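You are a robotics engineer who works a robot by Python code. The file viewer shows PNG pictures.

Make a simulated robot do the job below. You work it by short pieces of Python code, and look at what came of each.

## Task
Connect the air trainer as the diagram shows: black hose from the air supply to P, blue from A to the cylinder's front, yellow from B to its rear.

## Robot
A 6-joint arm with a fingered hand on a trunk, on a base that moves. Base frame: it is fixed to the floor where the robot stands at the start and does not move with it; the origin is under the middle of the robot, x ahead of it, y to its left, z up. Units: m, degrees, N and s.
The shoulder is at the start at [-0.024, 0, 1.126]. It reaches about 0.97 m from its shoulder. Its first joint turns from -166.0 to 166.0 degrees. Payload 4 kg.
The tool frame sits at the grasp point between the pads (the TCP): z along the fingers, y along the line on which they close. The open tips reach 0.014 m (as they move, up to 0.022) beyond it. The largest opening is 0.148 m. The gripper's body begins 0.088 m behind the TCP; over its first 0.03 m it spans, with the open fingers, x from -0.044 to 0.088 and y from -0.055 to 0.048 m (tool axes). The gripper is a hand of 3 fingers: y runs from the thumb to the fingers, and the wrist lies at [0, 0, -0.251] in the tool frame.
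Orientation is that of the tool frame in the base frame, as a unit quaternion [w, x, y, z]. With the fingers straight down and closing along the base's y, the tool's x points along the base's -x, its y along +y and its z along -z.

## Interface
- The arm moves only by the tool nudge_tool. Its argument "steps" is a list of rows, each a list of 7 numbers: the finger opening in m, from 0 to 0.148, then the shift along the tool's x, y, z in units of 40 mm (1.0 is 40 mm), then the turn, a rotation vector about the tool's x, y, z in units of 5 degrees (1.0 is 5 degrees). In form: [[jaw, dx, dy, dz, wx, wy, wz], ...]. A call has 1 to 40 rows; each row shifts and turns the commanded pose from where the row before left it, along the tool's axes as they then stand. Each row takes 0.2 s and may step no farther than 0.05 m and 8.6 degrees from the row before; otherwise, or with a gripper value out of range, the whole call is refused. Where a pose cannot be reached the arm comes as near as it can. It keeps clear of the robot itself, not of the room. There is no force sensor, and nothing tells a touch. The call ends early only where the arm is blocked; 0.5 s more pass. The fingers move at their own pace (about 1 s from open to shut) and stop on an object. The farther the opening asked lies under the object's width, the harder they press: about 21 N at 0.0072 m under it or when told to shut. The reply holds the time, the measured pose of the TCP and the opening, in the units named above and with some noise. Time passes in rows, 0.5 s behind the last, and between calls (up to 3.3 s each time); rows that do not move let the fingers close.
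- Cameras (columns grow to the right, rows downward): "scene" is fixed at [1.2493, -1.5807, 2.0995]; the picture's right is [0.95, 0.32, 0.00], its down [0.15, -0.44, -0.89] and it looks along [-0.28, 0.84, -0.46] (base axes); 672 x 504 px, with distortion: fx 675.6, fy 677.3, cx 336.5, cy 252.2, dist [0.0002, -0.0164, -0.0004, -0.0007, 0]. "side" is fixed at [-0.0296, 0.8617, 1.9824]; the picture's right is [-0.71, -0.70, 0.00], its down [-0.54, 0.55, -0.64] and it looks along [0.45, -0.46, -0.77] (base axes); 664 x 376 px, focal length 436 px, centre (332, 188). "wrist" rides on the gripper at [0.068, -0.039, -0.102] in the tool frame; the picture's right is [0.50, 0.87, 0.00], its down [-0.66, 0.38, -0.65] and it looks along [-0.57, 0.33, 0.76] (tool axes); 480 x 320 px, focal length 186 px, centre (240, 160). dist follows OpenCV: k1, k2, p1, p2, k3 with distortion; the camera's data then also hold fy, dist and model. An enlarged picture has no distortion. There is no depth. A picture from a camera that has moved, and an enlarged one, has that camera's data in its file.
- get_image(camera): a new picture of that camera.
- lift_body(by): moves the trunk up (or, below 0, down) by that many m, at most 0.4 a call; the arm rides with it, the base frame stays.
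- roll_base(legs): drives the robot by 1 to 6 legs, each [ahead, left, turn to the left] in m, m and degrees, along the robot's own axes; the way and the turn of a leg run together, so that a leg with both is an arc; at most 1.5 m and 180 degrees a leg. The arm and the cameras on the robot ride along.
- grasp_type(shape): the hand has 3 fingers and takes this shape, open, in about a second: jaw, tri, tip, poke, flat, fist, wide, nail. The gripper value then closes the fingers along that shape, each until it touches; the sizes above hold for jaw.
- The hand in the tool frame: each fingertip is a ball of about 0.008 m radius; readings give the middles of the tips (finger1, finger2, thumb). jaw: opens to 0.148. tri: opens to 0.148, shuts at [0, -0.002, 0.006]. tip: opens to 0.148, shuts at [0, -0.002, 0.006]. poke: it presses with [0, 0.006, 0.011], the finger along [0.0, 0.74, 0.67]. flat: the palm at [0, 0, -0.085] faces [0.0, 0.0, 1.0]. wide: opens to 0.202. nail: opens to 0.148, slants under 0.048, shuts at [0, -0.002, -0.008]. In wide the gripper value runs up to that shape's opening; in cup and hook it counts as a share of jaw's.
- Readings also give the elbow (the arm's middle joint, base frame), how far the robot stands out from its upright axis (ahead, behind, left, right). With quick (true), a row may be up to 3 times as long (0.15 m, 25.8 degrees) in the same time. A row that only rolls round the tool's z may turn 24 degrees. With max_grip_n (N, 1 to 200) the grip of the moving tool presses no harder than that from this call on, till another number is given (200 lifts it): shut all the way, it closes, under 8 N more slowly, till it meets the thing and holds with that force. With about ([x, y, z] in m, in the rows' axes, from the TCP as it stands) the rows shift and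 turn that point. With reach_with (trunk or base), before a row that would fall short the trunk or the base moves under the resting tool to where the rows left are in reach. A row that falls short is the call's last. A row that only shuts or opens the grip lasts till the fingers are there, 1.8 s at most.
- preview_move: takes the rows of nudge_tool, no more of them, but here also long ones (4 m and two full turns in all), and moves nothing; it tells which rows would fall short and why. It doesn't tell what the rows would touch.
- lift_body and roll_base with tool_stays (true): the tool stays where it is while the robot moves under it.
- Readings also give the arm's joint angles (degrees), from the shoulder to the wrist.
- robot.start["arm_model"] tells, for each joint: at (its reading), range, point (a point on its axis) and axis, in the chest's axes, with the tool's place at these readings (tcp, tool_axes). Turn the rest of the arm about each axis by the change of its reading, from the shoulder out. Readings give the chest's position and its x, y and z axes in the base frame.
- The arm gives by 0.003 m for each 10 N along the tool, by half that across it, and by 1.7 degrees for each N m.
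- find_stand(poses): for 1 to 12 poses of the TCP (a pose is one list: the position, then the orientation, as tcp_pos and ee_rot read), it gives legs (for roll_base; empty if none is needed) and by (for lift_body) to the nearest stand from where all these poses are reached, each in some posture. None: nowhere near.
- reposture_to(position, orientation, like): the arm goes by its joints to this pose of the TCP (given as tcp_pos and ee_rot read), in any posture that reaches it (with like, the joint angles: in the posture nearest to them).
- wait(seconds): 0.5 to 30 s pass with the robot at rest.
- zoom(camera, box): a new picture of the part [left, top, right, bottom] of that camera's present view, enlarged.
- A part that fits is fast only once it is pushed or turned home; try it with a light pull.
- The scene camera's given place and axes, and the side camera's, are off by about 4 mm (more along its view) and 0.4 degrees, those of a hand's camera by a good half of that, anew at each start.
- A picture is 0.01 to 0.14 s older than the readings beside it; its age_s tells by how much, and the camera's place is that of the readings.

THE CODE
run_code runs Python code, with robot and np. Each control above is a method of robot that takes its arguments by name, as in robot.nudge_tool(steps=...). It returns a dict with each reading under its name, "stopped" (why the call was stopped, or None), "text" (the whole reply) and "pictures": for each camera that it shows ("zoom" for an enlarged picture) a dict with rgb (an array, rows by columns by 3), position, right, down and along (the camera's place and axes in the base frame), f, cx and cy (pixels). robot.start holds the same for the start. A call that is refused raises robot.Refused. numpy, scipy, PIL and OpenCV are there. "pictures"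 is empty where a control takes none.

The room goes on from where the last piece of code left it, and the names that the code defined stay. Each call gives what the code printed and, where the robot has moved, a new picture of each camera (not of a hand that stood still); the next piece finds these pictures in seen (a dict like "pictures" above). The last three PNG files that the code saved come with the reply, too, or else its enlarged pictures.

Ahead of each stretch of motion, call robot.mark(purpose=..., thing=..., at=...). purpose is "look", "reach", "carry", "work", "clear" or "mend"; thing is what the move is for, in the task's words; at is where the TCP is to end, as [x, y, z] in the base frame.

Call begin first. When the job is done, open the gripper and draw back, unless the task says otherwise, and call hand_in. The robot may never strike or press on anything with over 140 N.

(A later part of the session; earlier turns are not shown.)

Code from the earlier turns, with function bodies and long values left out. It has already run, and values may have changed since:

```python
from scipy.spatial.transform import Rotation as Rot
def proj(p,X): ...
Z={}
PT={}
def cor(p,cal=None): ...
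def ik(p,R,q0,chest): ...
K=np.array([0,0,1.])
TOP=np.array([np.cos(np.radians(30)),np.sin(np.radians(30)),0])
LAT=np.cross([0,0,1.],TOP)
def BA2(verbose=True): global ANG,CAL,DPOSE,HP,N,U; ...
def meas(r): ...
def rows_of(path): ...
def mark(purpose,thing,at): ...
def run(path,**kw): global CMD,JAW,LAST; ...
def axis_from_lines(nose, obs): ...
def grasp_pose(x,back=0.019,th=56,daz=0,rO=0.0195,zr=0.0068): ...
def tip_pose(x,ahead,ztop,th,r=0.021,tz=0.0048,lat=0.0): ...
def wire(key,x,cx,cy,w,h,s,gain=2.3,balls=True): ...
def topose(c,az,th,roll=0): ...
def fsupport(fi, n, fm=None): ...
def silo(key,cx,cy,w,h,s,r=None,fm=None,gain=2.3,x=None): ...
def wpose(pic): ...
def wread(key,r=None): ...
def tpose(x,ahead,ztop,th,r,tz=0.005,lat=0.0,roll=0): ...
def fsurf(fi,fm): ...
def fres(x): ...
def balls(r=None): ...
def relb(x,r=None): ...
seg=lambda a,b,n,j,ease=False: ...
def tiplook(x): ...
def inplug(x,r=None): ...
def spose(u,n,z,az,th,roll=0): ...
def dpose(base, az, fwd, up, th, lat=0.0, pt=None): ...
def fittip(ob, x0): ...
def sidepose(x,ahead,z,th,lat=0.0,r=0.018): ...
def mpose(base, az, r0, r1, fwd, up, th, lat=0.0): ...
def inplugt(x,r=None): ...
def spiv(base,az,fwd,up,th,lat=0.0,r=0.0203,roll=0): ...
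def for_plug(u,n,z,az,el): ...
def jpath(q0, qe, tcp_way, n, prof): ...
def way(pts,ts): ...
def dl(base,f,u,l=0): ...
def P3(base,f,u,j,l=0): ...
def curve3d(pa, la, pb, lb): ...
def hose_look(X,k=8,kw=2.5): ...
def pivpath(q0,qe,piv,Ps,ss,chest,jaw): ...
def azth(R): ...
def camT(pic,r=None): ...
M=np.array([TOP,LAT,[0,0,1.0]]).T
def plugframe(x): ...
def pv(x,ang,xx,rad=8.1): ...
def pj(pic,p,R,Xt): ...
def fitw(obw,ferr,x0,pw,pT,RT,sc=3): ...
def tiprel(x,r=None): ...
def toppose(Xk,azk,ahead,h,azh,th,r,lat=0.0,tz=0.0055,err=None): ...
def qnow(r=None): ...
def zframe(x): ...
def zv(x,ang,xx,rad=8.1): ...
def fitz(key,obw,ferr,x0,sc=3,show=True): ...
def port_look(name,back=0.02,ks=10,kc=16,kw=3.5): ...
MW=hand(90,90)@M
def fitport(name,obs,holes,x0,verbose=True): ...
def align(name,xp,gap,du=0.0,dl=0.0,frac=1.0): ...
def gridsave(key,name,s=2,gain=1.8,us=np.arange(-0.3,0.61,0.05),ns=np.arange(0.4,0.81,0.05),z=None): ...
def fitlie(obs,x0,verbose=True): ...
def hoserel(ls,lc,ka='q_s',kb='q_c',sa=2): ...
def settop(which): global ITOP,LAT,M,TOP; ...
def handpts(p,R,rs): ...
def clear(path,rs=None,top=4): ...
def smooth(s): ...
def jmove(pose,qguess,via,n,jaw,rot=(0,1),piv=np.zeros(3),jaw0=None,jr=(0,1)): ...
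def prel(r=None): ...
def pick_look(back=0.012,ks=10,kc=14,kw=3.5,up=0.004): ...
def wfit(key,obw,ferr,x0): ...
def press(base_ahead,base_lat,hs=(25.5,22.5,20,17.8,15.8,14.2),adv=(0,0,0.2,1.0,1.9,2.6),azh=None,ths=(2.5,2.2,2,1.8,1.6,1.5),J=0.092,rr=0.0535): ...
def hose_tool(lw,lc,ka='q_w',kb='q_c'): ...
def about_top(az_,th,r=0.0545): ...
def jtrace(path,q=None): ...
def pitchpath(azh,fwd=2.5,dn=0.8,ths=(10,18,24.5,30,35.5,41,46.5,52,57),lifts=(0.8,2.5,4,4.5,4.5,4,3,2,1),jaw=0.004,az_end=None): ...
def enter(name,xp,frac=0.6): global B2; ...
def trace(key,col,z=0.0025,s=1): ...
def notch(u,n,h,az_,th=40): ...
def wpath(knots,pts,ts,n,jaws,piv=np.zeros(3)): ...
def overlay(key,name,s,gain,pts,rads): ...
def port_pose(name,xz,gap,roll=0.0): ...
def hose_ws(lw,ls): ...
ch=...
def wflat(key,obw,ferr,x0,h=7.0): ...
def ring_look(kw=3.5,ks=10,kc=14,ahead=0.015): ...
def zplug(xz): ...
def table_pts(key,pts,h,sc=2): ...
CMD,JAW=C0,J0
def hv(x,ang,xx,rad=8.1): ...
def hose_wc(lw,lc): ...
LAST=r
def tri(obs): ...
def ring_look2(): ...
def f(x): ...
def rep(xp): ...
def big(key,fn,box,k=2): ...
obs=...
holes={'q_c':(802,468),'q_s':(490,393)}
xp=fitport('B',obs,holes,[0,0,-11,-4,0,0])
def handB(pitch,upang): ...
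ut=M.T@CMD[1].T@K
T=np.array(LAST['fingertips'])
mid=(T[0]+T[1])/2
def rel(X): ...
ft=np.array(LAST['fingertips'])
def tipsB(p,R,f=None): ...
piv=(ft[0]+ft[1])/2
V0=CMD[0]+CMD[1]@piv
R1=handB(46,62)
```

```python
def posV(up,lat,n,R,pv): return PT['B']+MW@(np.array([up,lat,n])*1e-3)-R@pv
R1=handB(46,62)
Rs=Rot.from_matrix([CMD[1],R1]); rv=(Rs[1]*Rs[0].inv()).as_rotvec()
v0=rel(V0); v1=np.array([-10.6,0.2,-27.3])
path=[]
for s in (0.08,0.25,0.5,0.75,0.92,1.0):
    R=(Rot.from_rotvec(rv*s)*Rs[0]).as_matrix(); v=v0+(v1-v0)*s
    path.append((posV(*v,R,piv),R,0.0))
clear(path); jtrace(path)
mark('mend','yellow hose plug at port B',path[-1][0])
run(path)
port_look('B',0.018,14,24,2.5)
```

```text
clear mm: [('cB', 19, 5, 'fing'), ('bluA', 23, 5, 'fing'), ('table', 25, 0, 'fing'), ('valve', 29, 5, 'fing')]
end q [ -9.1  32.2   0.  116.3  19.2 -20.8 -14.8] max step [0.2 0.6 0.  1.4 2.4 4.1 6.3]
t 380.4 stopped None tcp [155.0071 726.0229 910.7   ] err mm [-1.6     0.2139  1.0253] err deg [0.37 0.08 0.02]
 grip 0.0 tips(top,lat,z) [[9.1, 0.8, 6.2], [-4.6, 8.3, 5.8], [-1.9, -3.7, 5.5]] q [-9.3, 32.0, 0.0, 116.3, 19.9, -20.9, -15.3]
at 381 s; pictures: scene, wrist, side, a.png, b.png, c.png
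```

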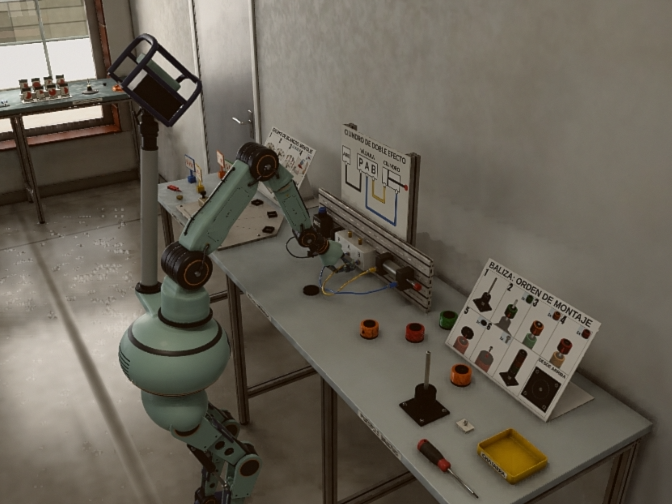

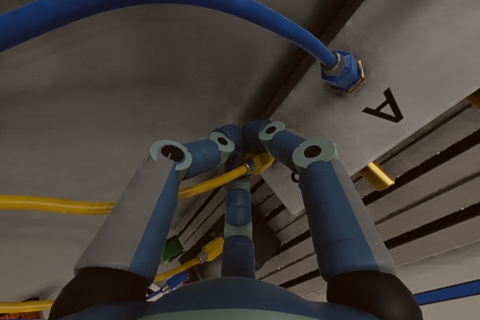

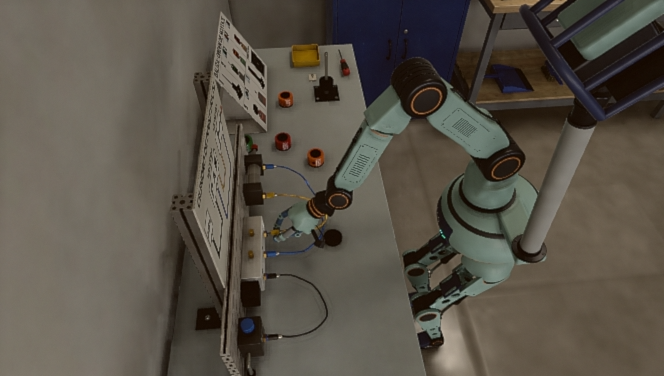

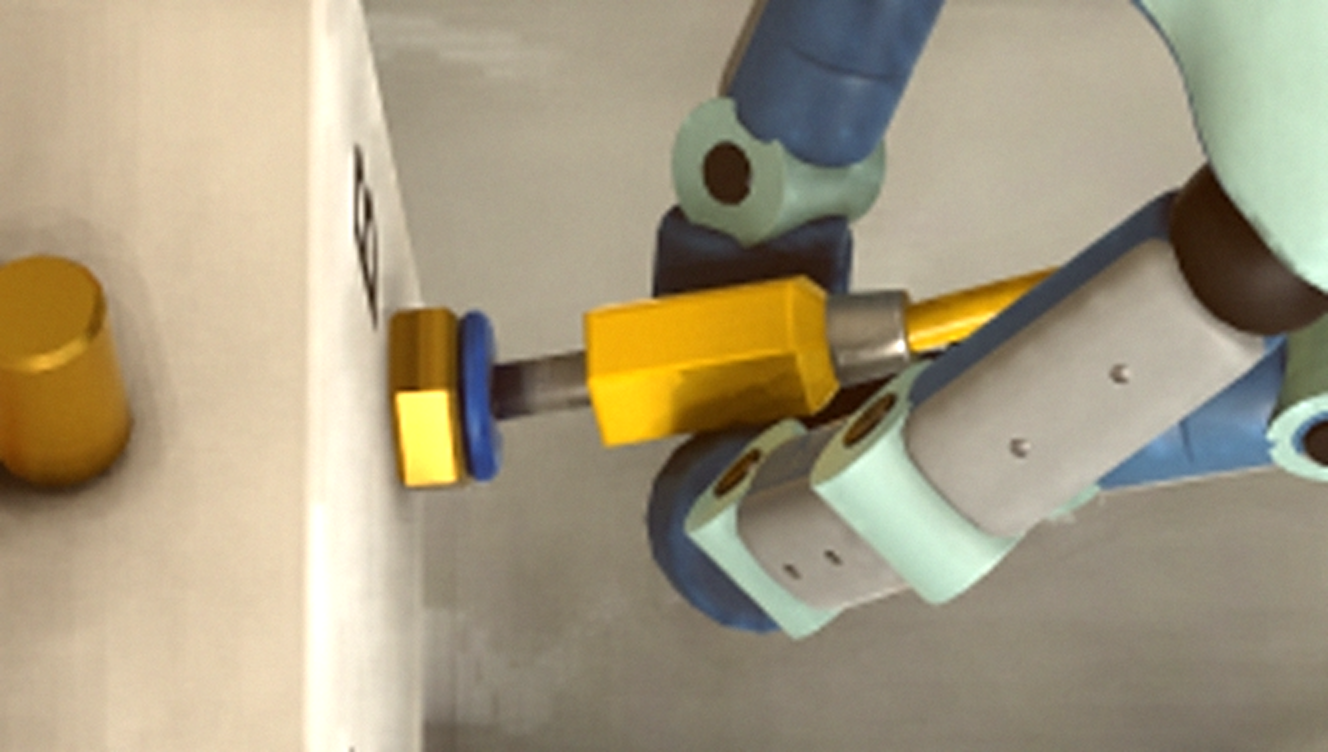

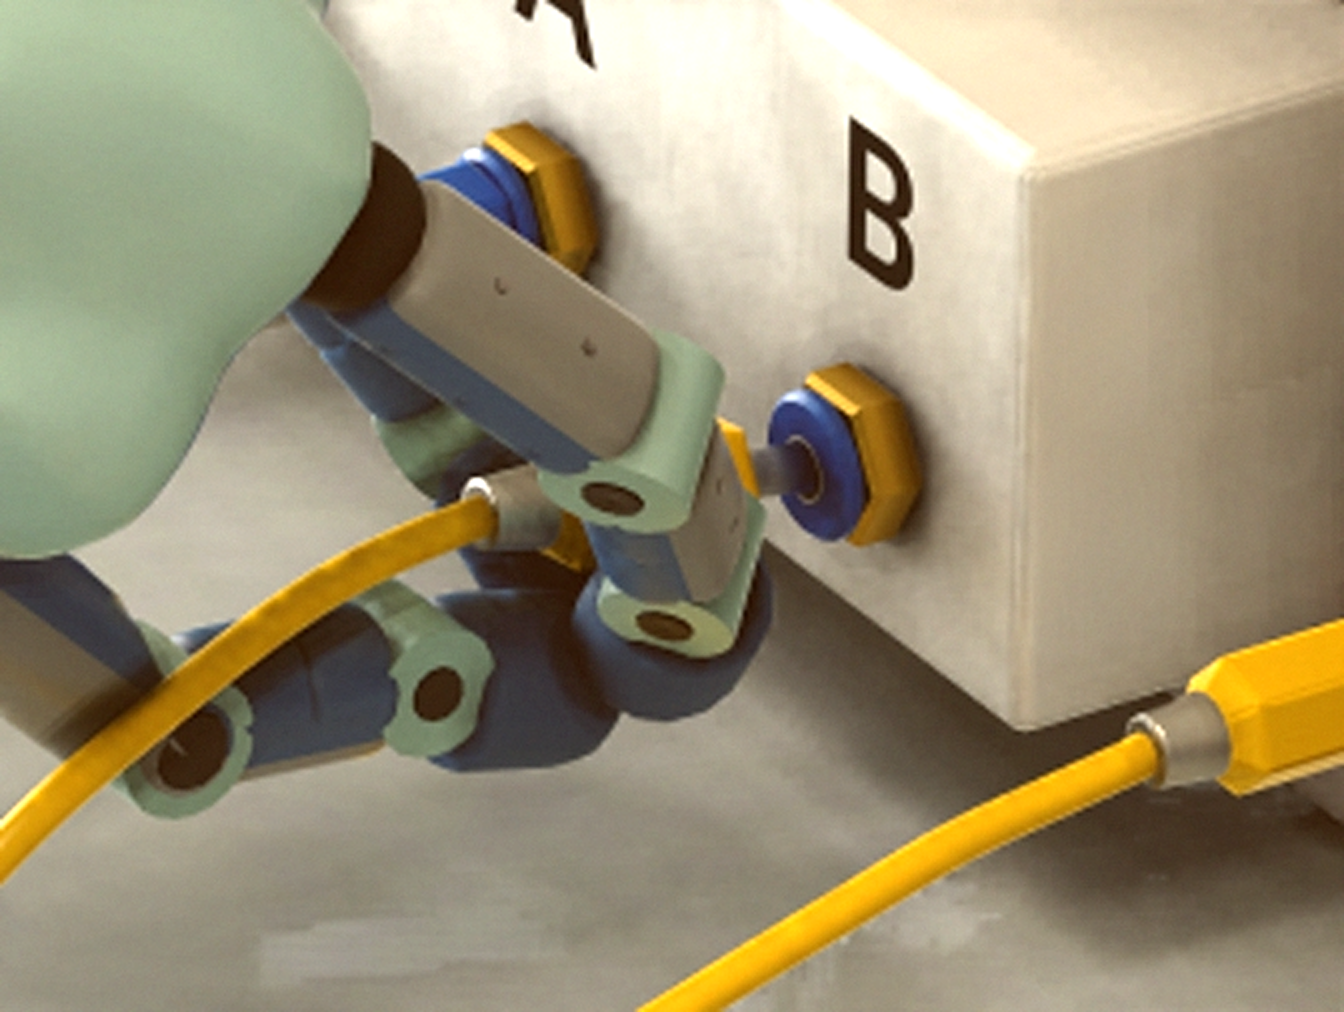

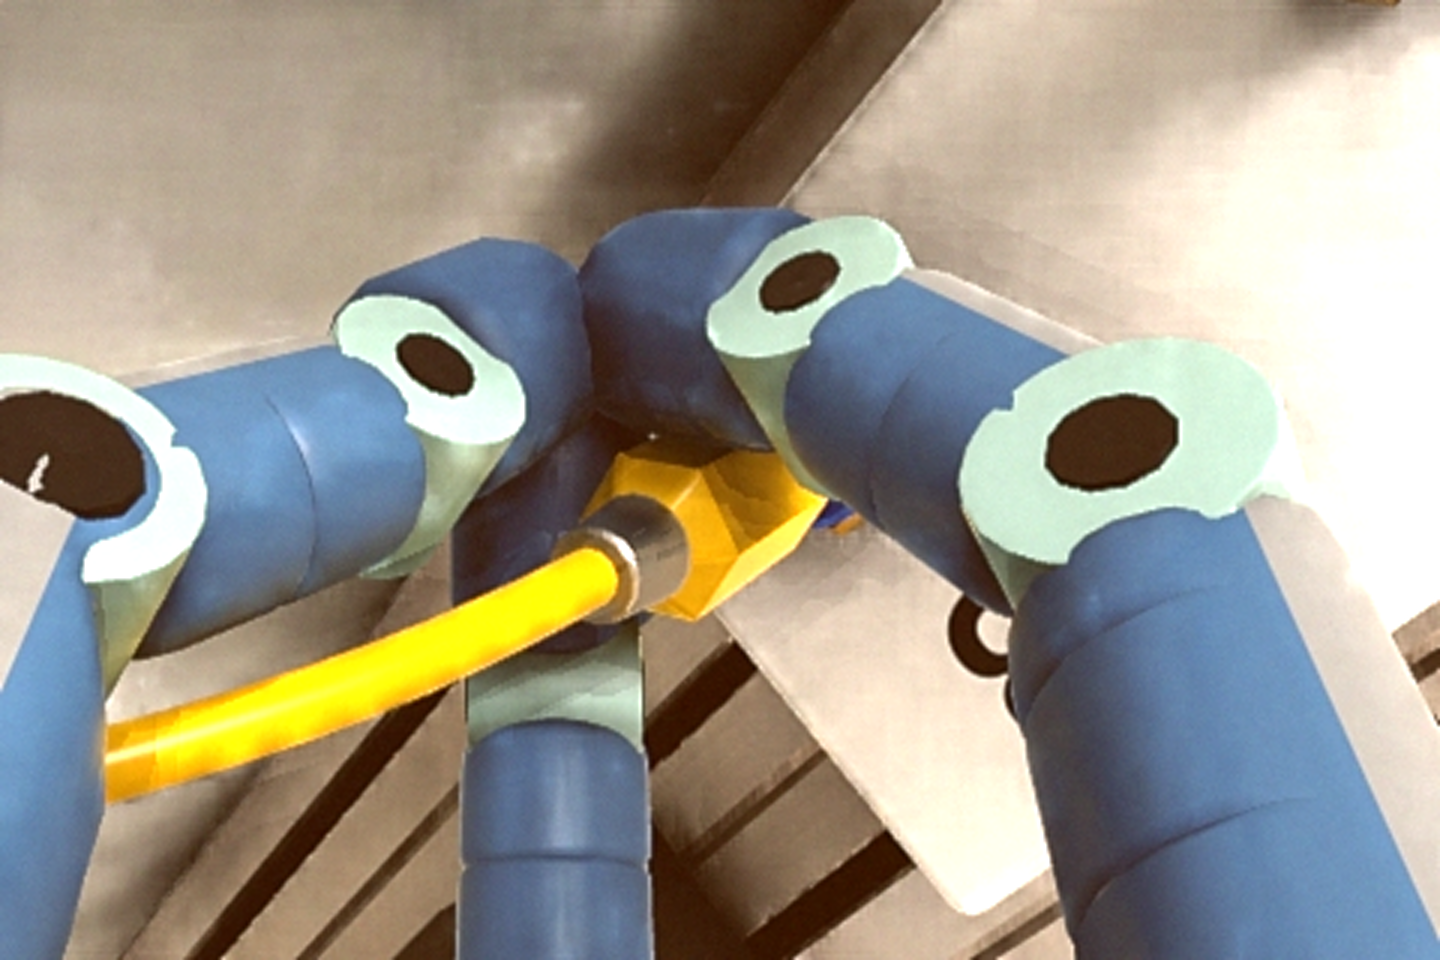

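```python
holesB={'q_c':(802,468),'q_s':(490,393)}
obs={'q_s':[(0,0,0,593,380),(0,-33,0,906,326),(0,11,0,492,392)],'q_c':[(0,-33,0,484,512),(0,11,0,800,468)]}
xp=fitport('B',obs,holesB,np.array([0,0,-11,0,0,0.0]))
a,s,t=zframe(xp)
for xx in (0,-16,-22,-33): print(xx,np.round(xp[:3]+a*xx,1))
ft=np.array(LAST['fingertips']); print(tipsB(*CMD))
```

```text
offsets px {'q_s': array([-1.3,  3.2]), 'q_c': array([-1.3,  0.8])} rms 2.0
hex front (up,lat,n) [  1.6  -0.1 -11.1] tilt up/lat [-8.5 -0.2] roll 0.0 nose [-0.6 -0.2  3.8]
0 [  1.6  -0.1 -11.1]
-16 [  4.   -0.1 -26.9]
-22 [  4.9  -0.  -32.8]
-33 [  6.5   0.  -43.7]
[[-10.8, -7.6, -27.2], [-10.4, 8.0, -27.4], [-16.7, 0.0, -34.3]]
at 381 s; pictures: none, as the robot has not moved
```

```python
from PIL import Image, ImageDraw
def overlay(xp,holes,p,R,f):
    P0=PT['B']
    for k,fn in (('q_s','a.png'),('q_c','b.png'),('q_w','c.png')):
        pic=cor(Z[k]); sc=3 if k.endswith('w') else 2
        off=np.array(holes[k])-np.array(proj(pic,P0))*sc if k in holes else np.zeros(2)
        im=Image.open(fn).convert('RGB'); d=ImageDraw.Draw(im)
        pj=lambda X: tuple(np.array(proj(pic,X))*sc+off)
        for xx,rad in ((0,8.1),(-20,8.1),(-22,4.2),(-33,4.2),(11,3)):
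            pts=[pj(P0+MW@zv(xp,g,xx,rad)) for g in range(0,361,20)]; d.line(pts,fill=(255,0,0),width=2)
        d.line([pj(P0),pj(P0-N*0.05)],fill=(0,255,0),width=2)
        for t_ in f:
            X=p+R@t_; u,v=pj(X); u2,v2=pj(X+pic['right']*0.008); r_=np.hypot(u2-u,v2-v); d.ellipse([u-r_,v-r_,u+r_,v+r_],outline=(0,255,255),width=2)
        im.save('o'+fn)
overlay(xp,holesB,*CMD,ft)
```

```text
at 381 s; pictures: oa.png, ob.png, oc.png
```

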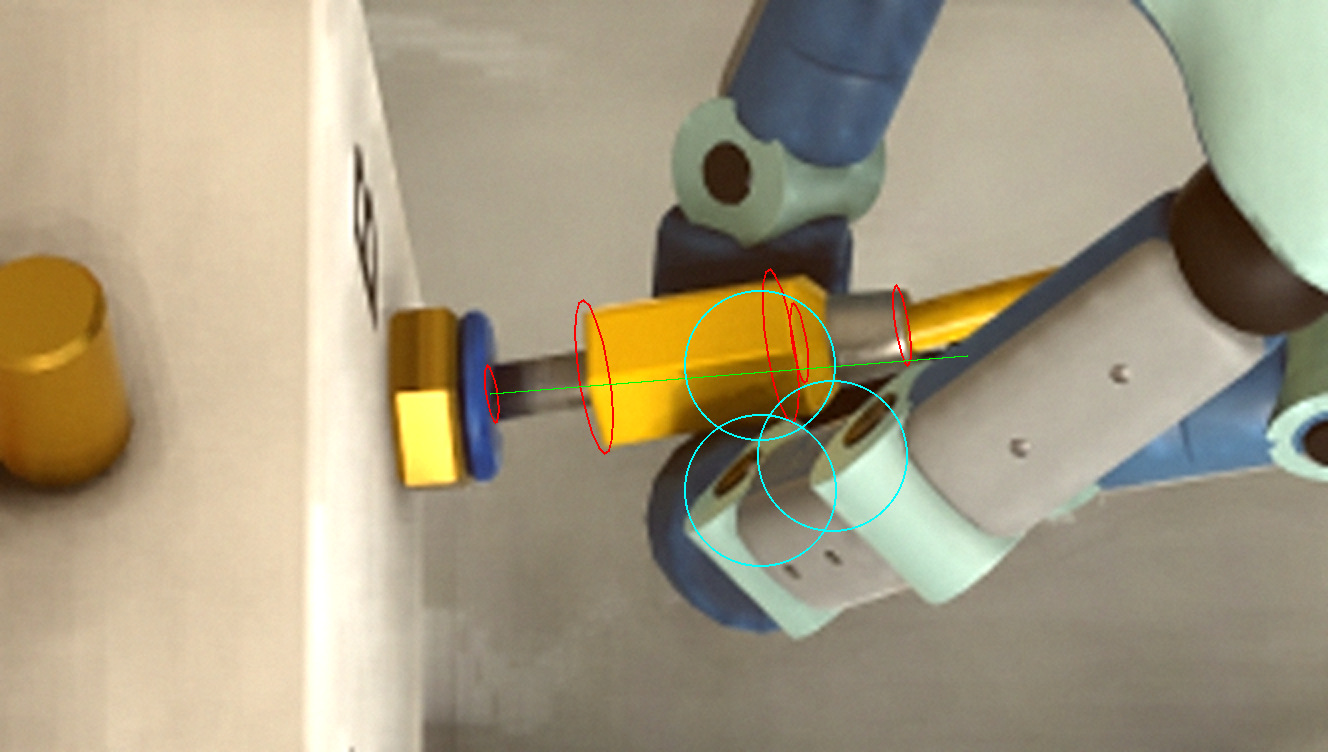

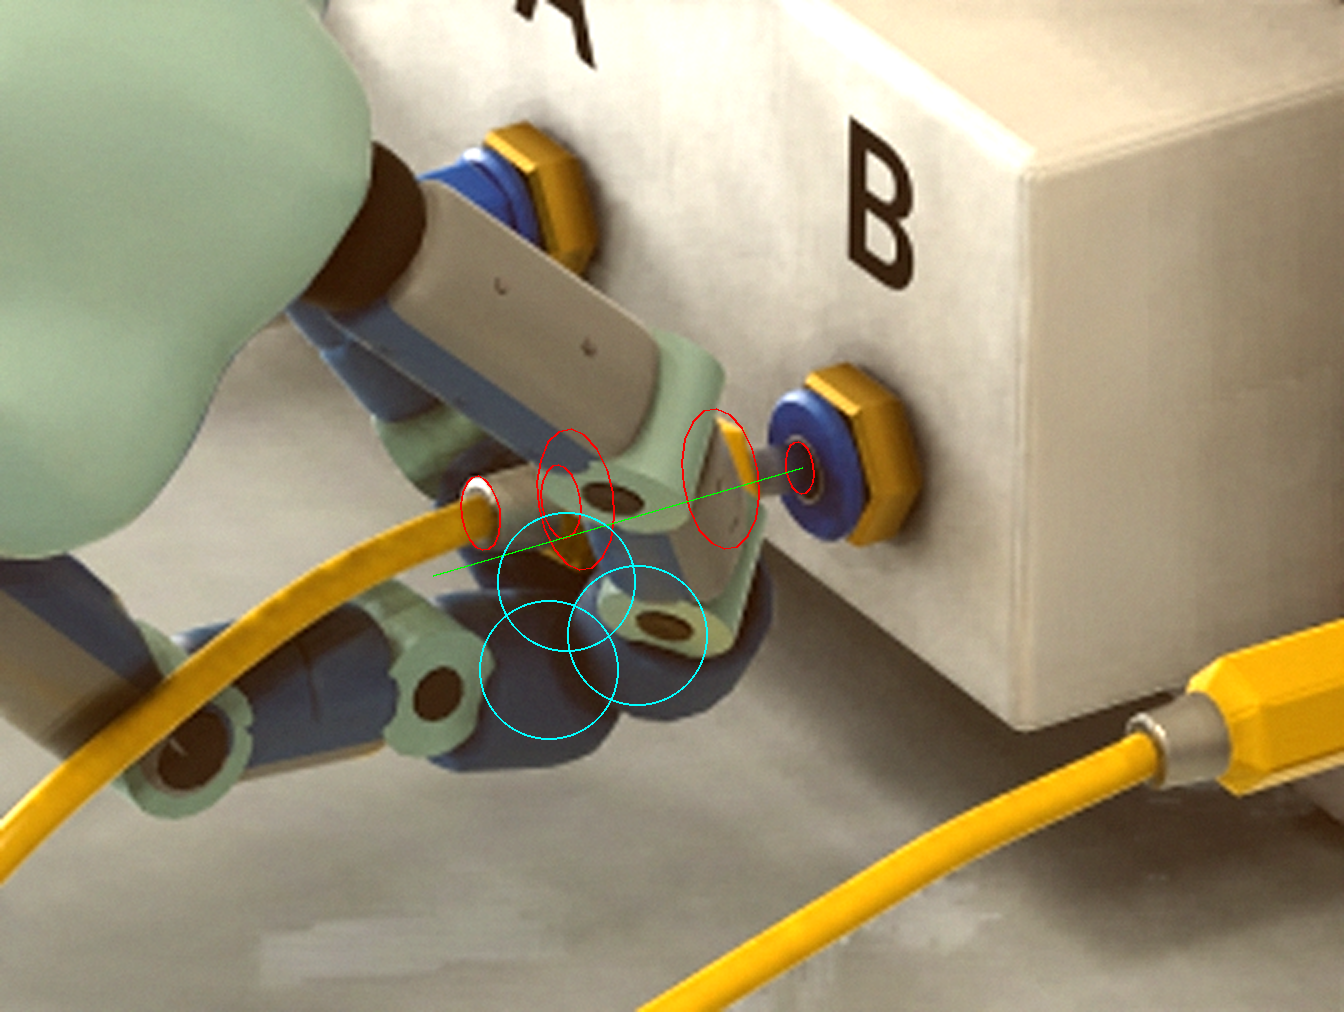

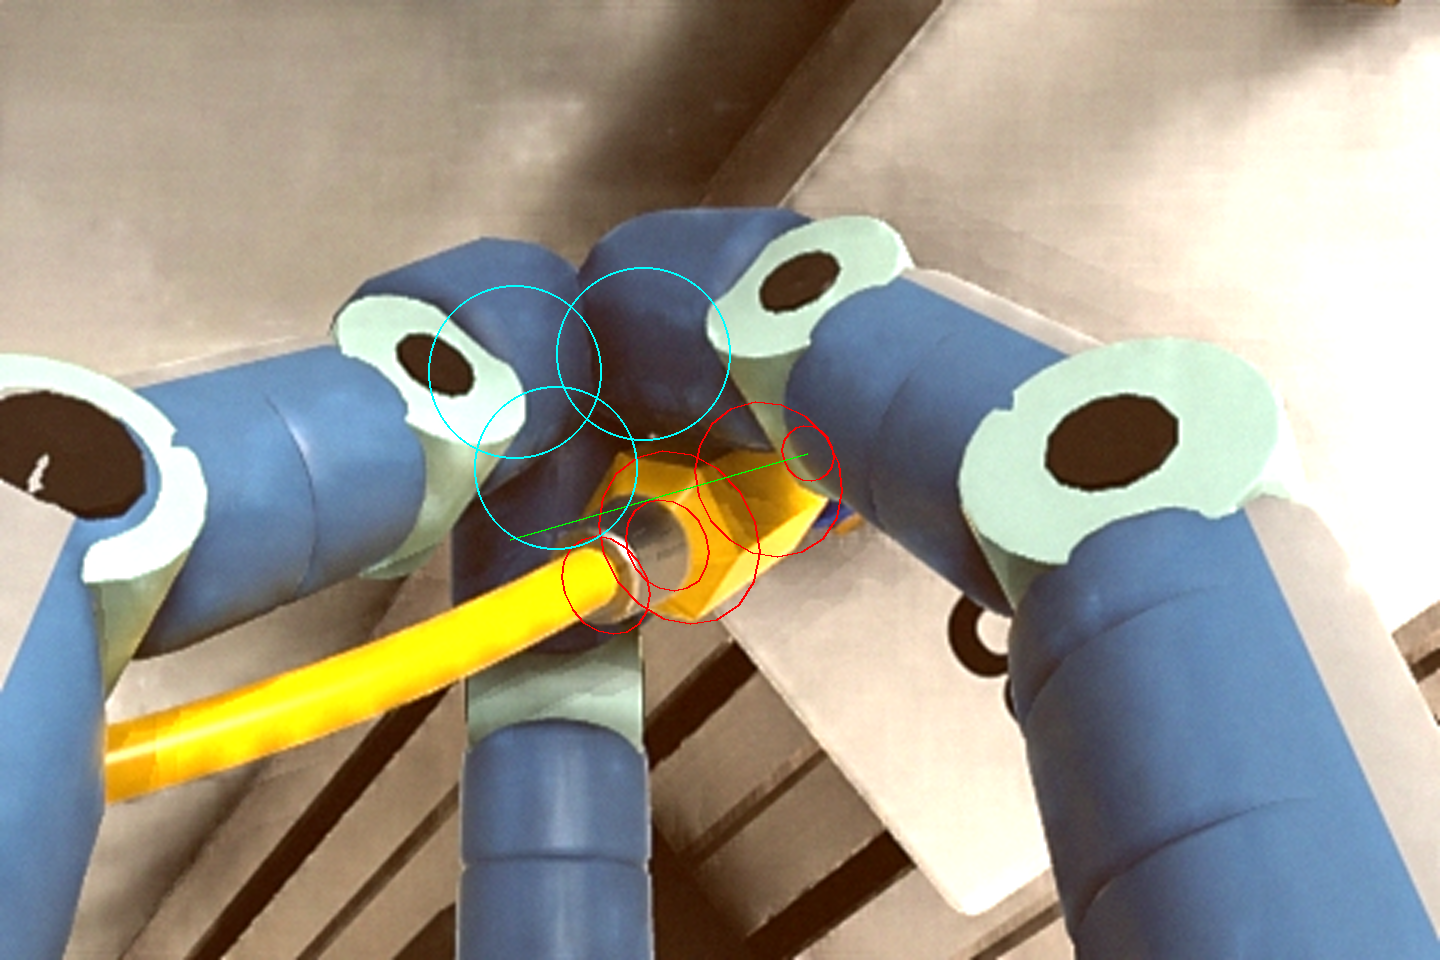

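```python
def rj(j): return np.interp(j,[0,0.0068,0.0118,0.016,0.03],[9.0,12.9,15.2,17.2,23.9])*1e-3
def Vt(j): return np.array([-0.0003,0.0006+rj(j)/2,0.006])
def vrow(up,n,j,lat=0.2,R=None):
    R=R1 if R is None else R
    return (posV(up,lat,n,R,Vt(j)),R,float(j))
path=[vrow(-10.2,-25.2,0.0068),vrow(-9.2,-24.3,0.0068),vrow(-7.8,-23.3,0.0118),vrow(-7.2,-23.0,0.0118)]
print(np.round(np.array(rows_of(path))[:,1:4]*40,2))
mark('mend','yellow hose plug at port B',path[-1][0])
run(path)
port_look('B',0.018,14,24,2.5)
ft=np.array(LAST['fingertips']); print(np.round(ft*1e3,1),tipsB(*CMD))
```

```text
[[-0.06 -0.16  1.17]
 [-0.05  1.34 -0.09]
 [-0.06  0.54 -0.31]
 [-0.02  0.63 -0.22]]
t 382.0 stopped None tcp [154.7642 728.8141 912.4   ] err mm [-1.951   0.9337  1.4775] err deg [0.37 0.08 0.02]
 grip 0.0139 tips(top,lat,z) [[13.8, 0.2, 6.1], [-8.1, 14.2, 6.2], [-7.6, -14.1, 5.7]] q [-9.3, 32.1, 0.0, 115.8, 20.1, -20.5, -15.5]
[[ 11.8   7.1   6.1]
 [-14.1   8.3   6.2]
 [  0.5 -16.    5.7]] [[-8.3, -11.9, -24.0], [-6.9, 14.0, -22.4], [-23.8, 0.2, -40.6]]
at 382 s; pictures: scene, wrist, side, a.png, b.png, c.png
```

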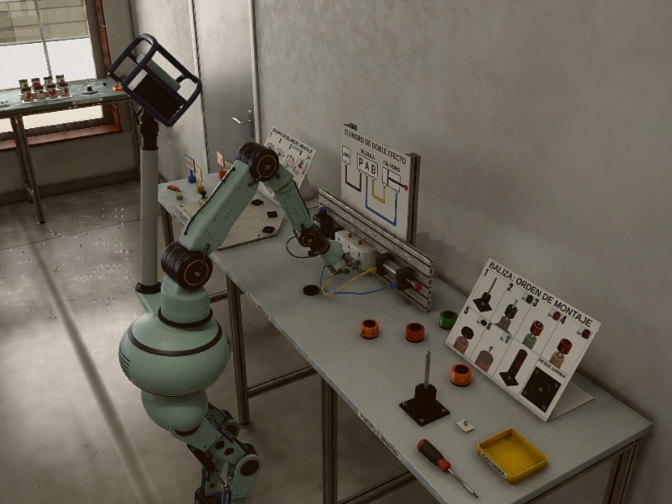

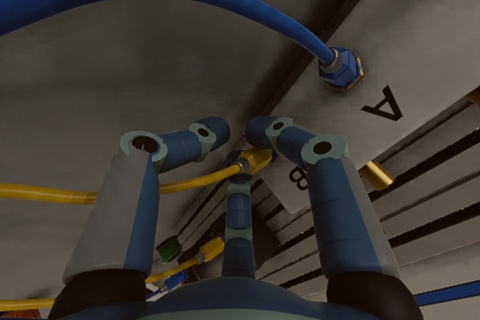

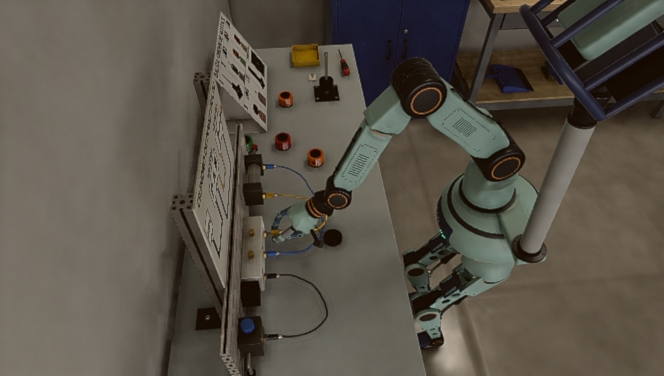

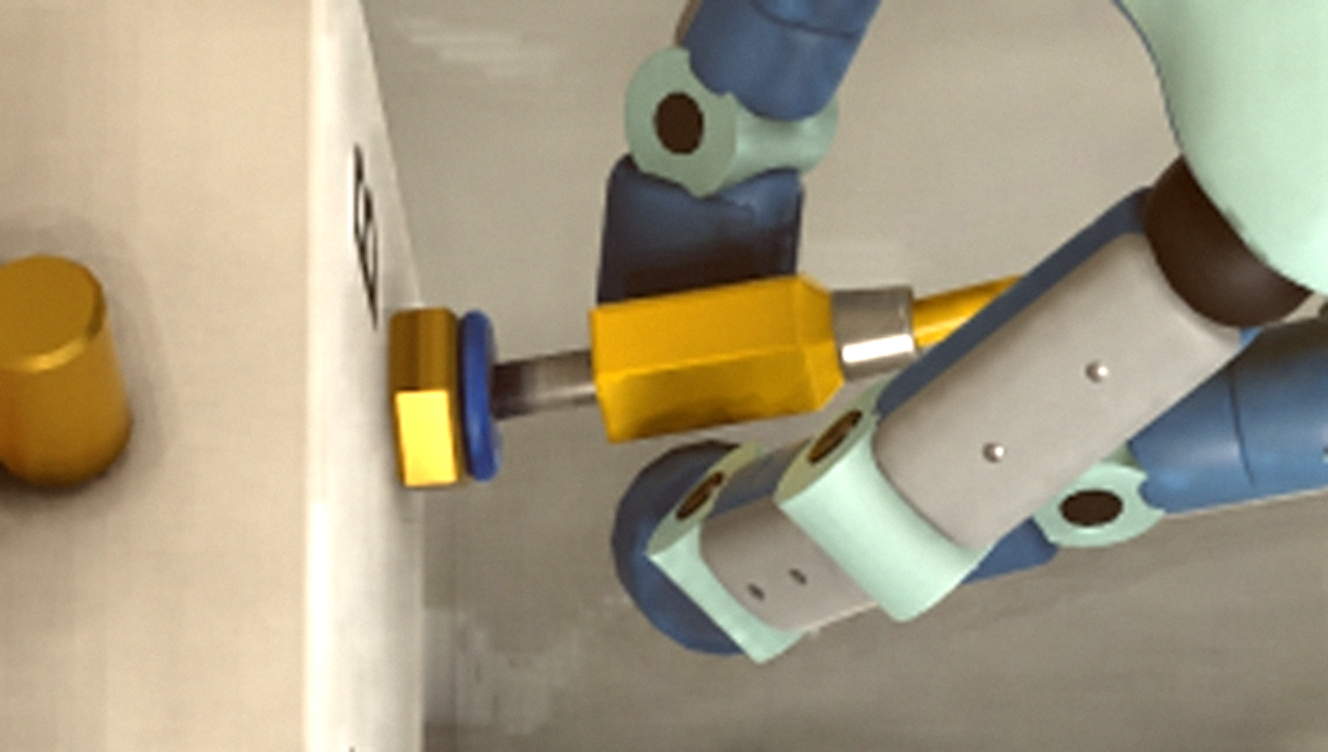

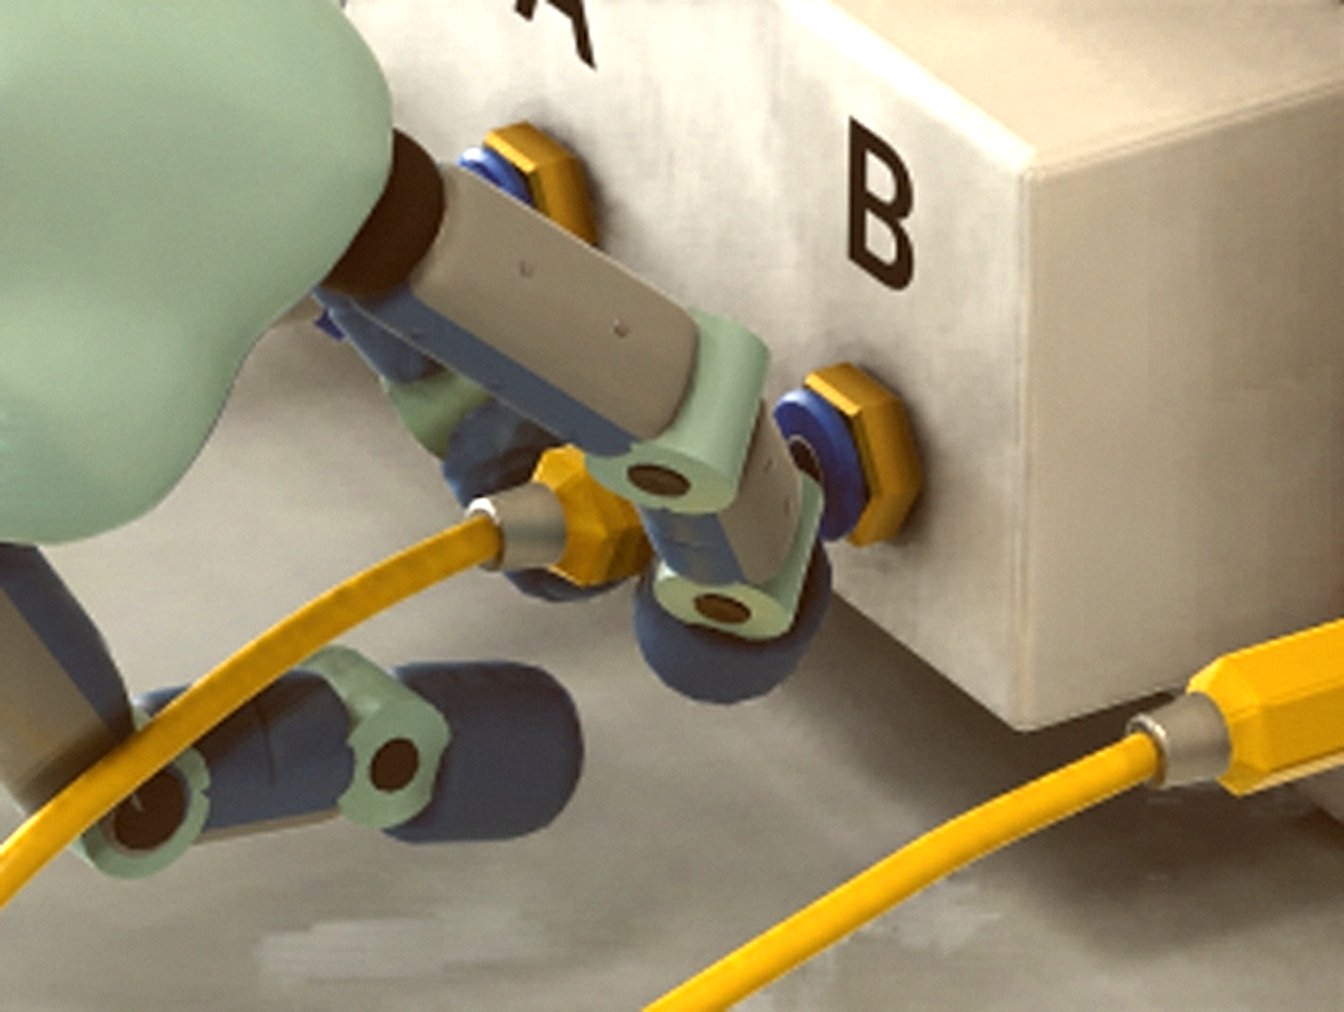

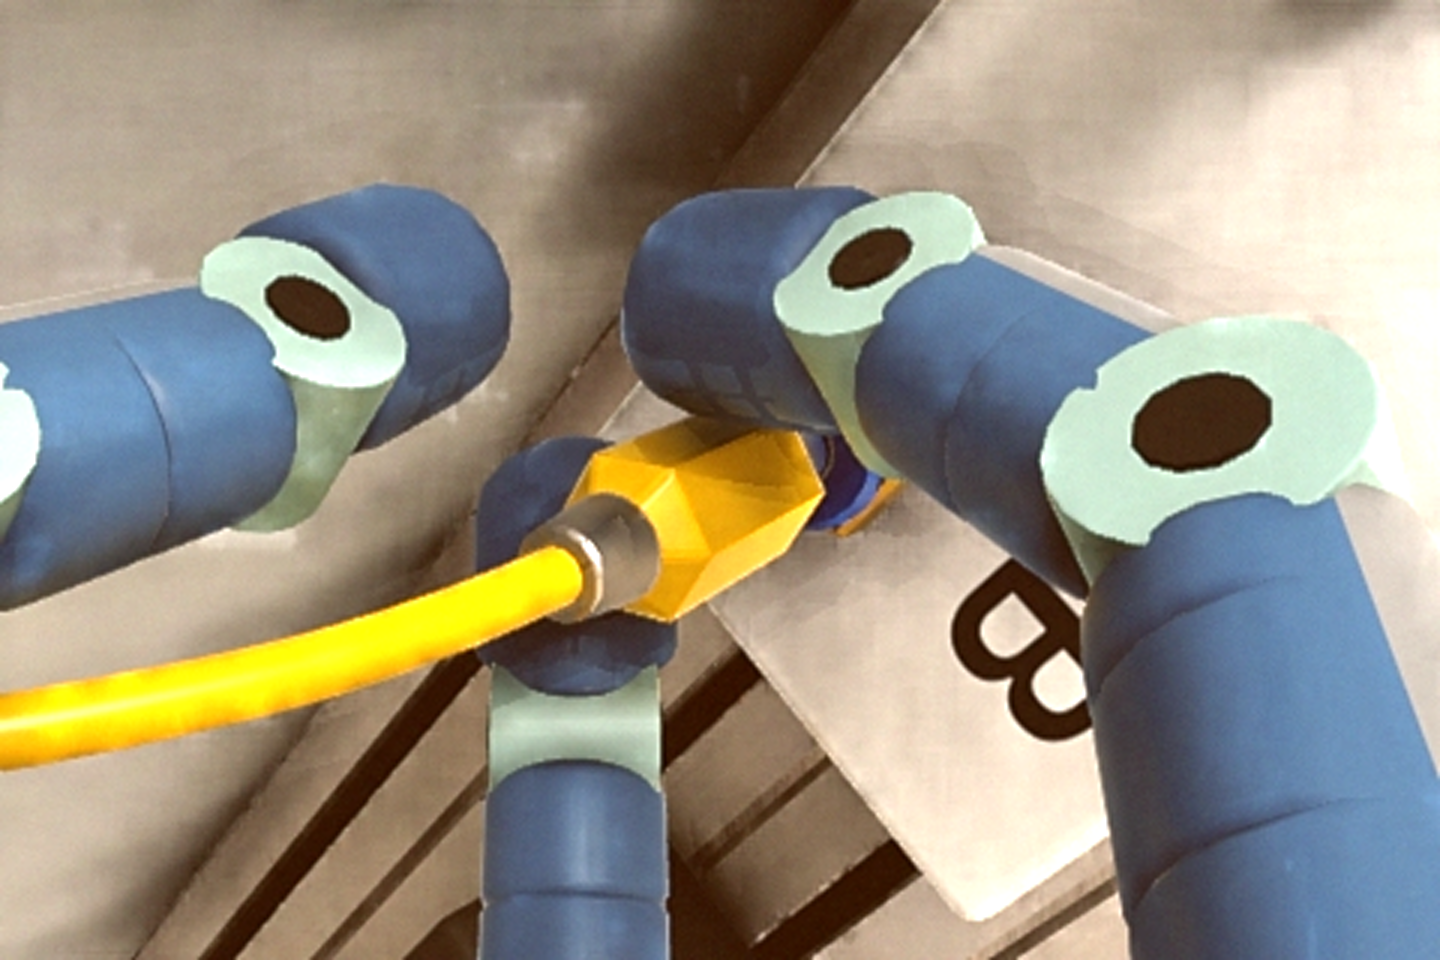

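```python
obs={'q_s':[(0,0,0,599,376),(0,-33,0,912,323),(0,11,0,494,391)],'q_c':[(0,-33,0,485,535)]}
xp=fitport('B',obs,holesB,np.array([0,0,-11,0,0,0.0]))
a,s,t=zframe(xp)
for xx in (11,0,-12,-22,-33): print(xx,np.round(xp[:3]+a*xx,1))
overlay(xp,holesB,*CMD,ft)
print(LAST['text'])
```

```text
offsets px {'q_s': array([-1.3,  3.2]), 'q_c': array([-1.3,  0.8])} rms 1.16
hex front (up,lat,n) [  2.2  -0.3 -11.6] tilt up/lat [-4.  -3.4] roll 0.0 nose [ 1.2 -1.2  3.4]
11 [ 1.4 -0.9 -0.6]
0 [  2.2  -0.3 -11.6]
-12 [  3.1   0.4 -23.5]
-22 [  3.8   1.  -33.5]
-33 [  4.5   1.7 -44.4]
t: 382.0
tcp_pos: [0.5854, 0.4609, 0.9124]
ee_rot: [0.134, 0.3, 0.876, 0.353]
grip_width: 0.0139
shape: jaw
fingertips: [[0.0118, 0.0071, 0.0061], [-0.0141, 0.0083, 0.0062], [0.0005, -0.016, 0.0057]]
joint angles: [-9.3, 32.1, 0.0, 115.8, 20.1, -20.5, -15.5]
elbow: [0.3866, 0.1676, 1.3919]
joints allow a turn about the tool's z of: [190.0, -160.0]
trunk travel left (down, up): [-0.275, 0.041]
robot x, y, heading: [0.2614, -0.0379, 49.5]
stands out: [0.613, 0.278, 0.339, 0.26]
chest position: [0.224, -0.0784, 1.1303]
chest axes: [[0.642, 0.7553, -0.1318], [-0.762, 0.6476, 0.0], [0.0854, 0.1004, 0.9913]]
at 382 s; pictures: oa.png, ob.png, oc.png
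```

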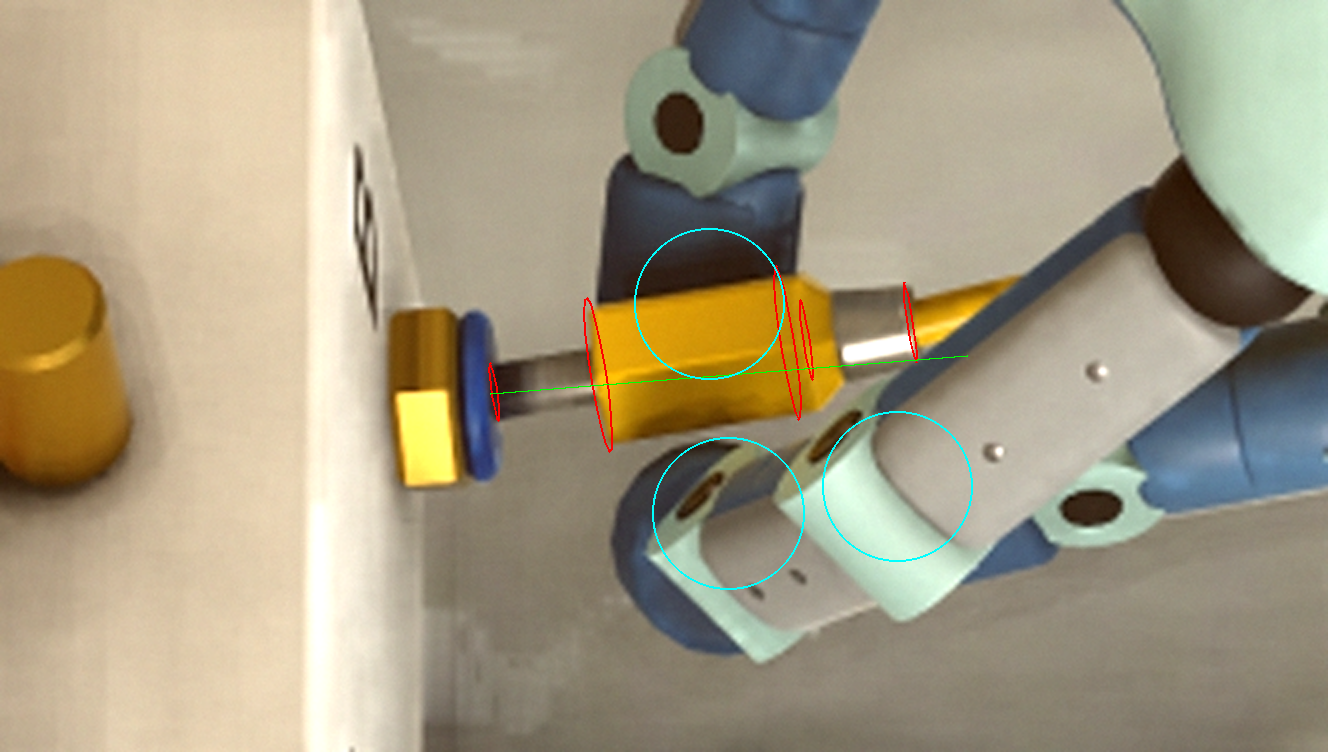

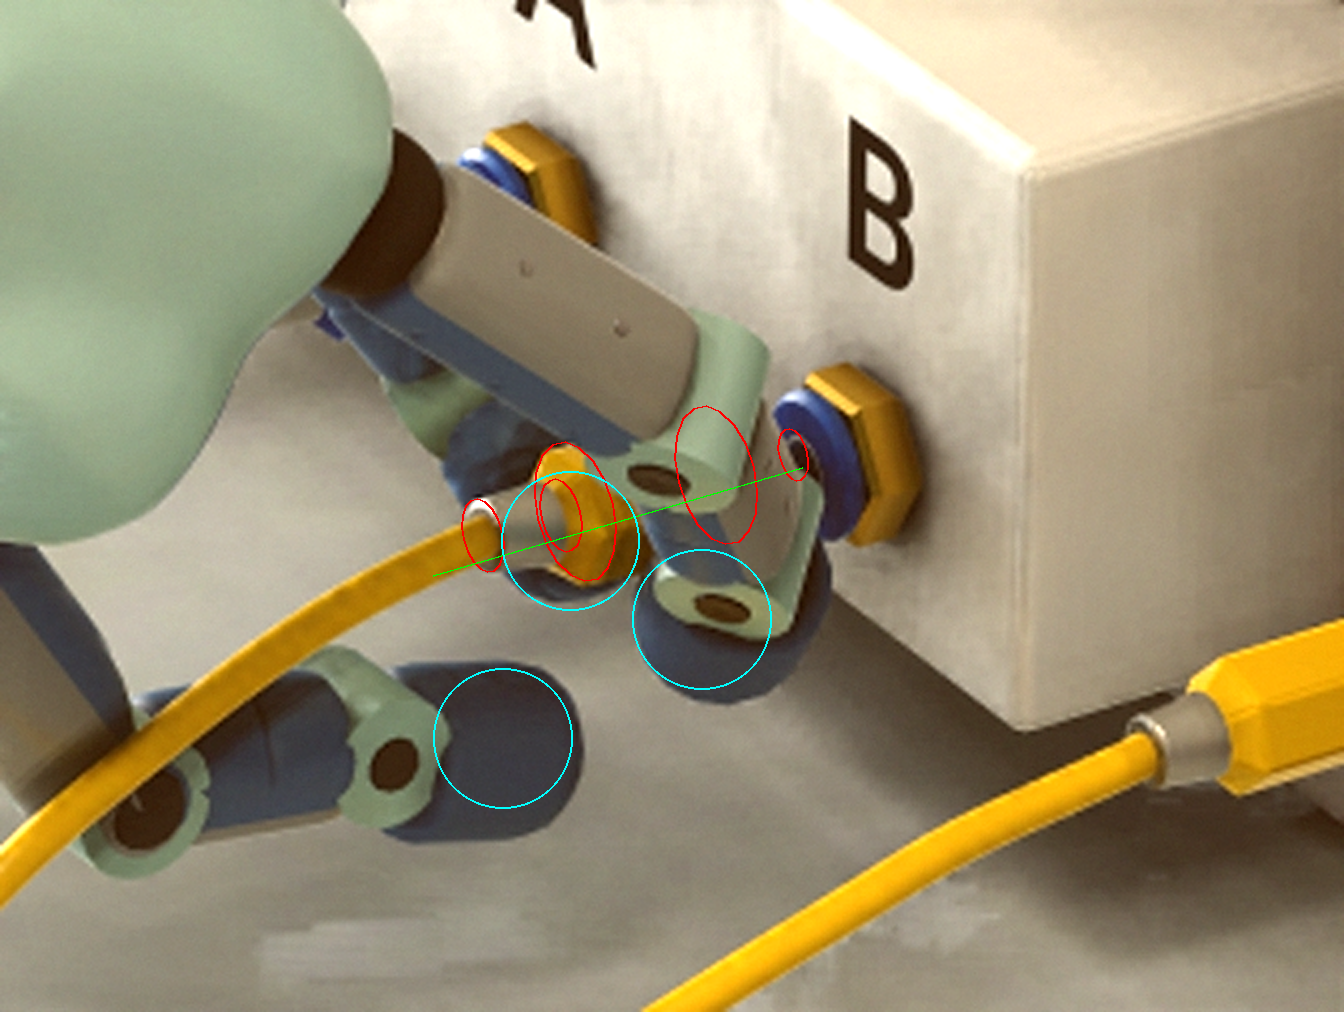

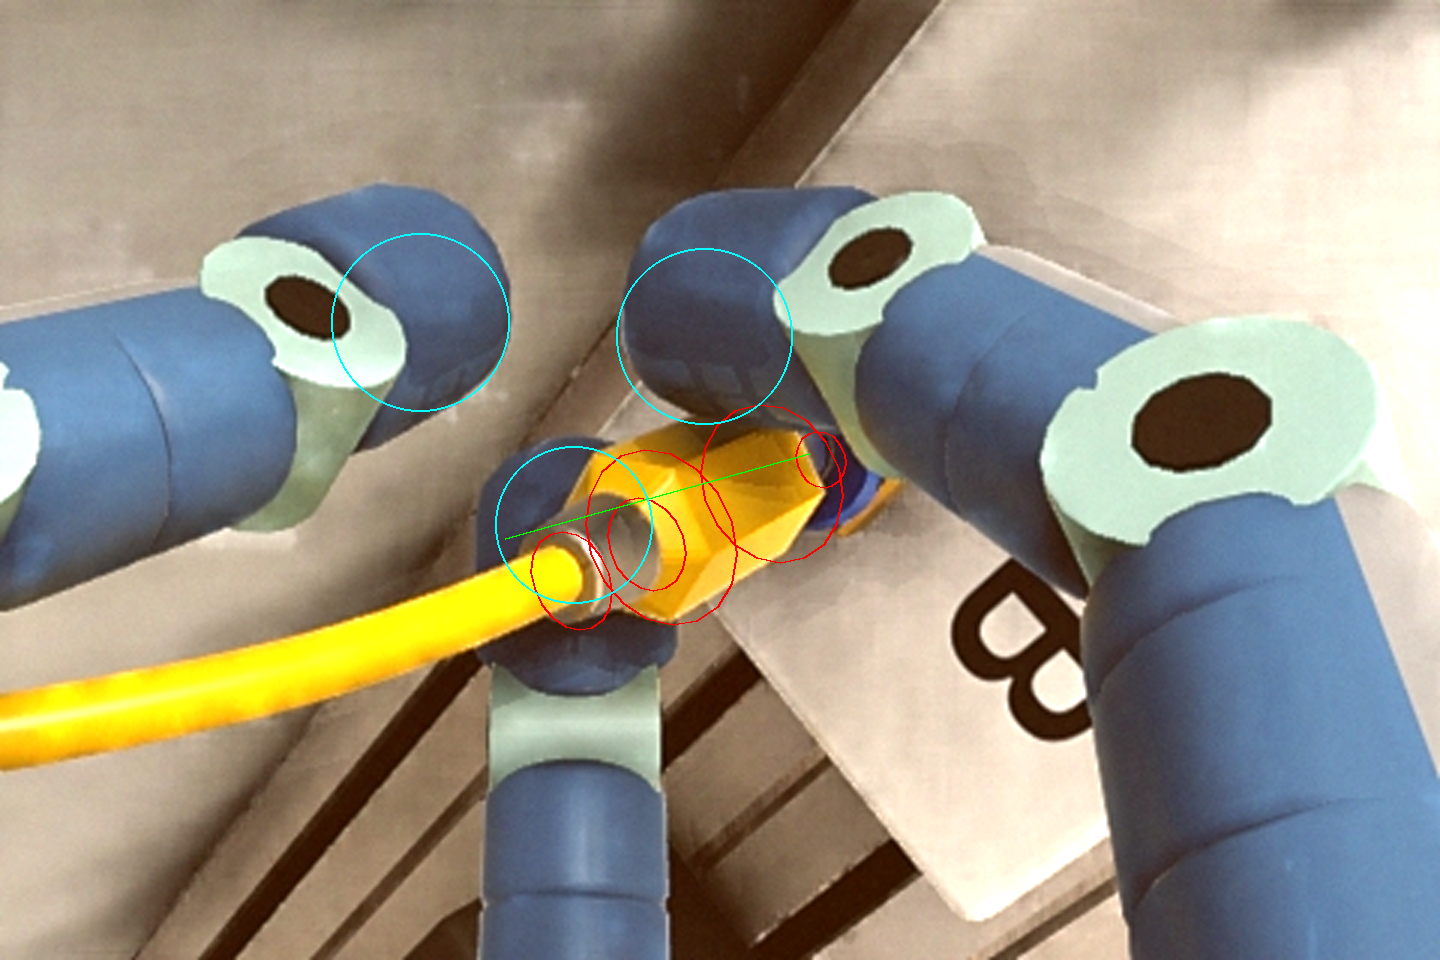

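```python
path=[vrow(-6.4,-22.2,0.016,lat=-0.3),vrow(-5.0,-21.6,0.016,lat=-0.5),vrow(-4.6,-21.4,0.016,lat=-0.5)]
print(np.round(np.array(rows_of(path))[:,1:4]*40,2))
mark('mend','yellow hose plug at port B',path[-1][0])
run(path)
port_look('B',0.018,14,24,2.5)
ft=np.array(LAST['fingertips']); print(np.round(ft*1e3,1),tipsB(*CMD))
```

```text
[[ 0.46  0.15 -0.02]
 [ 0.15  1.41 -0.59]
 [-0.01  0.42 -0.15]]
t 383.0 stopped None tcp [154.4441 728.4172 914.1   ] err mm [-1.6061 -0.3442  1.2717] err deg [0.37 0.08 0.02]
 grip 0.0166 tips(top,lat,z) [[15.8, -0.6, 5.8], [-9.3, 14.5, 6.3], [-7.6, -14.1, 5.7]] q [-9.4, 31.8, 0.0, 115.7, 20.7, -20.2, -16.0]
[[ 14.    7.4   5.8]
 [-15.3   7.9   6.3]
 [  0.5 -16.    5.7]] [[-6.1, -14.7, -23.2], [-5.4, 14.5, -21.7], [-21.9, -0.4, -39.7]]
at 383 s; pictures: scene, wrist, side, a.png, b.png, c.png
```

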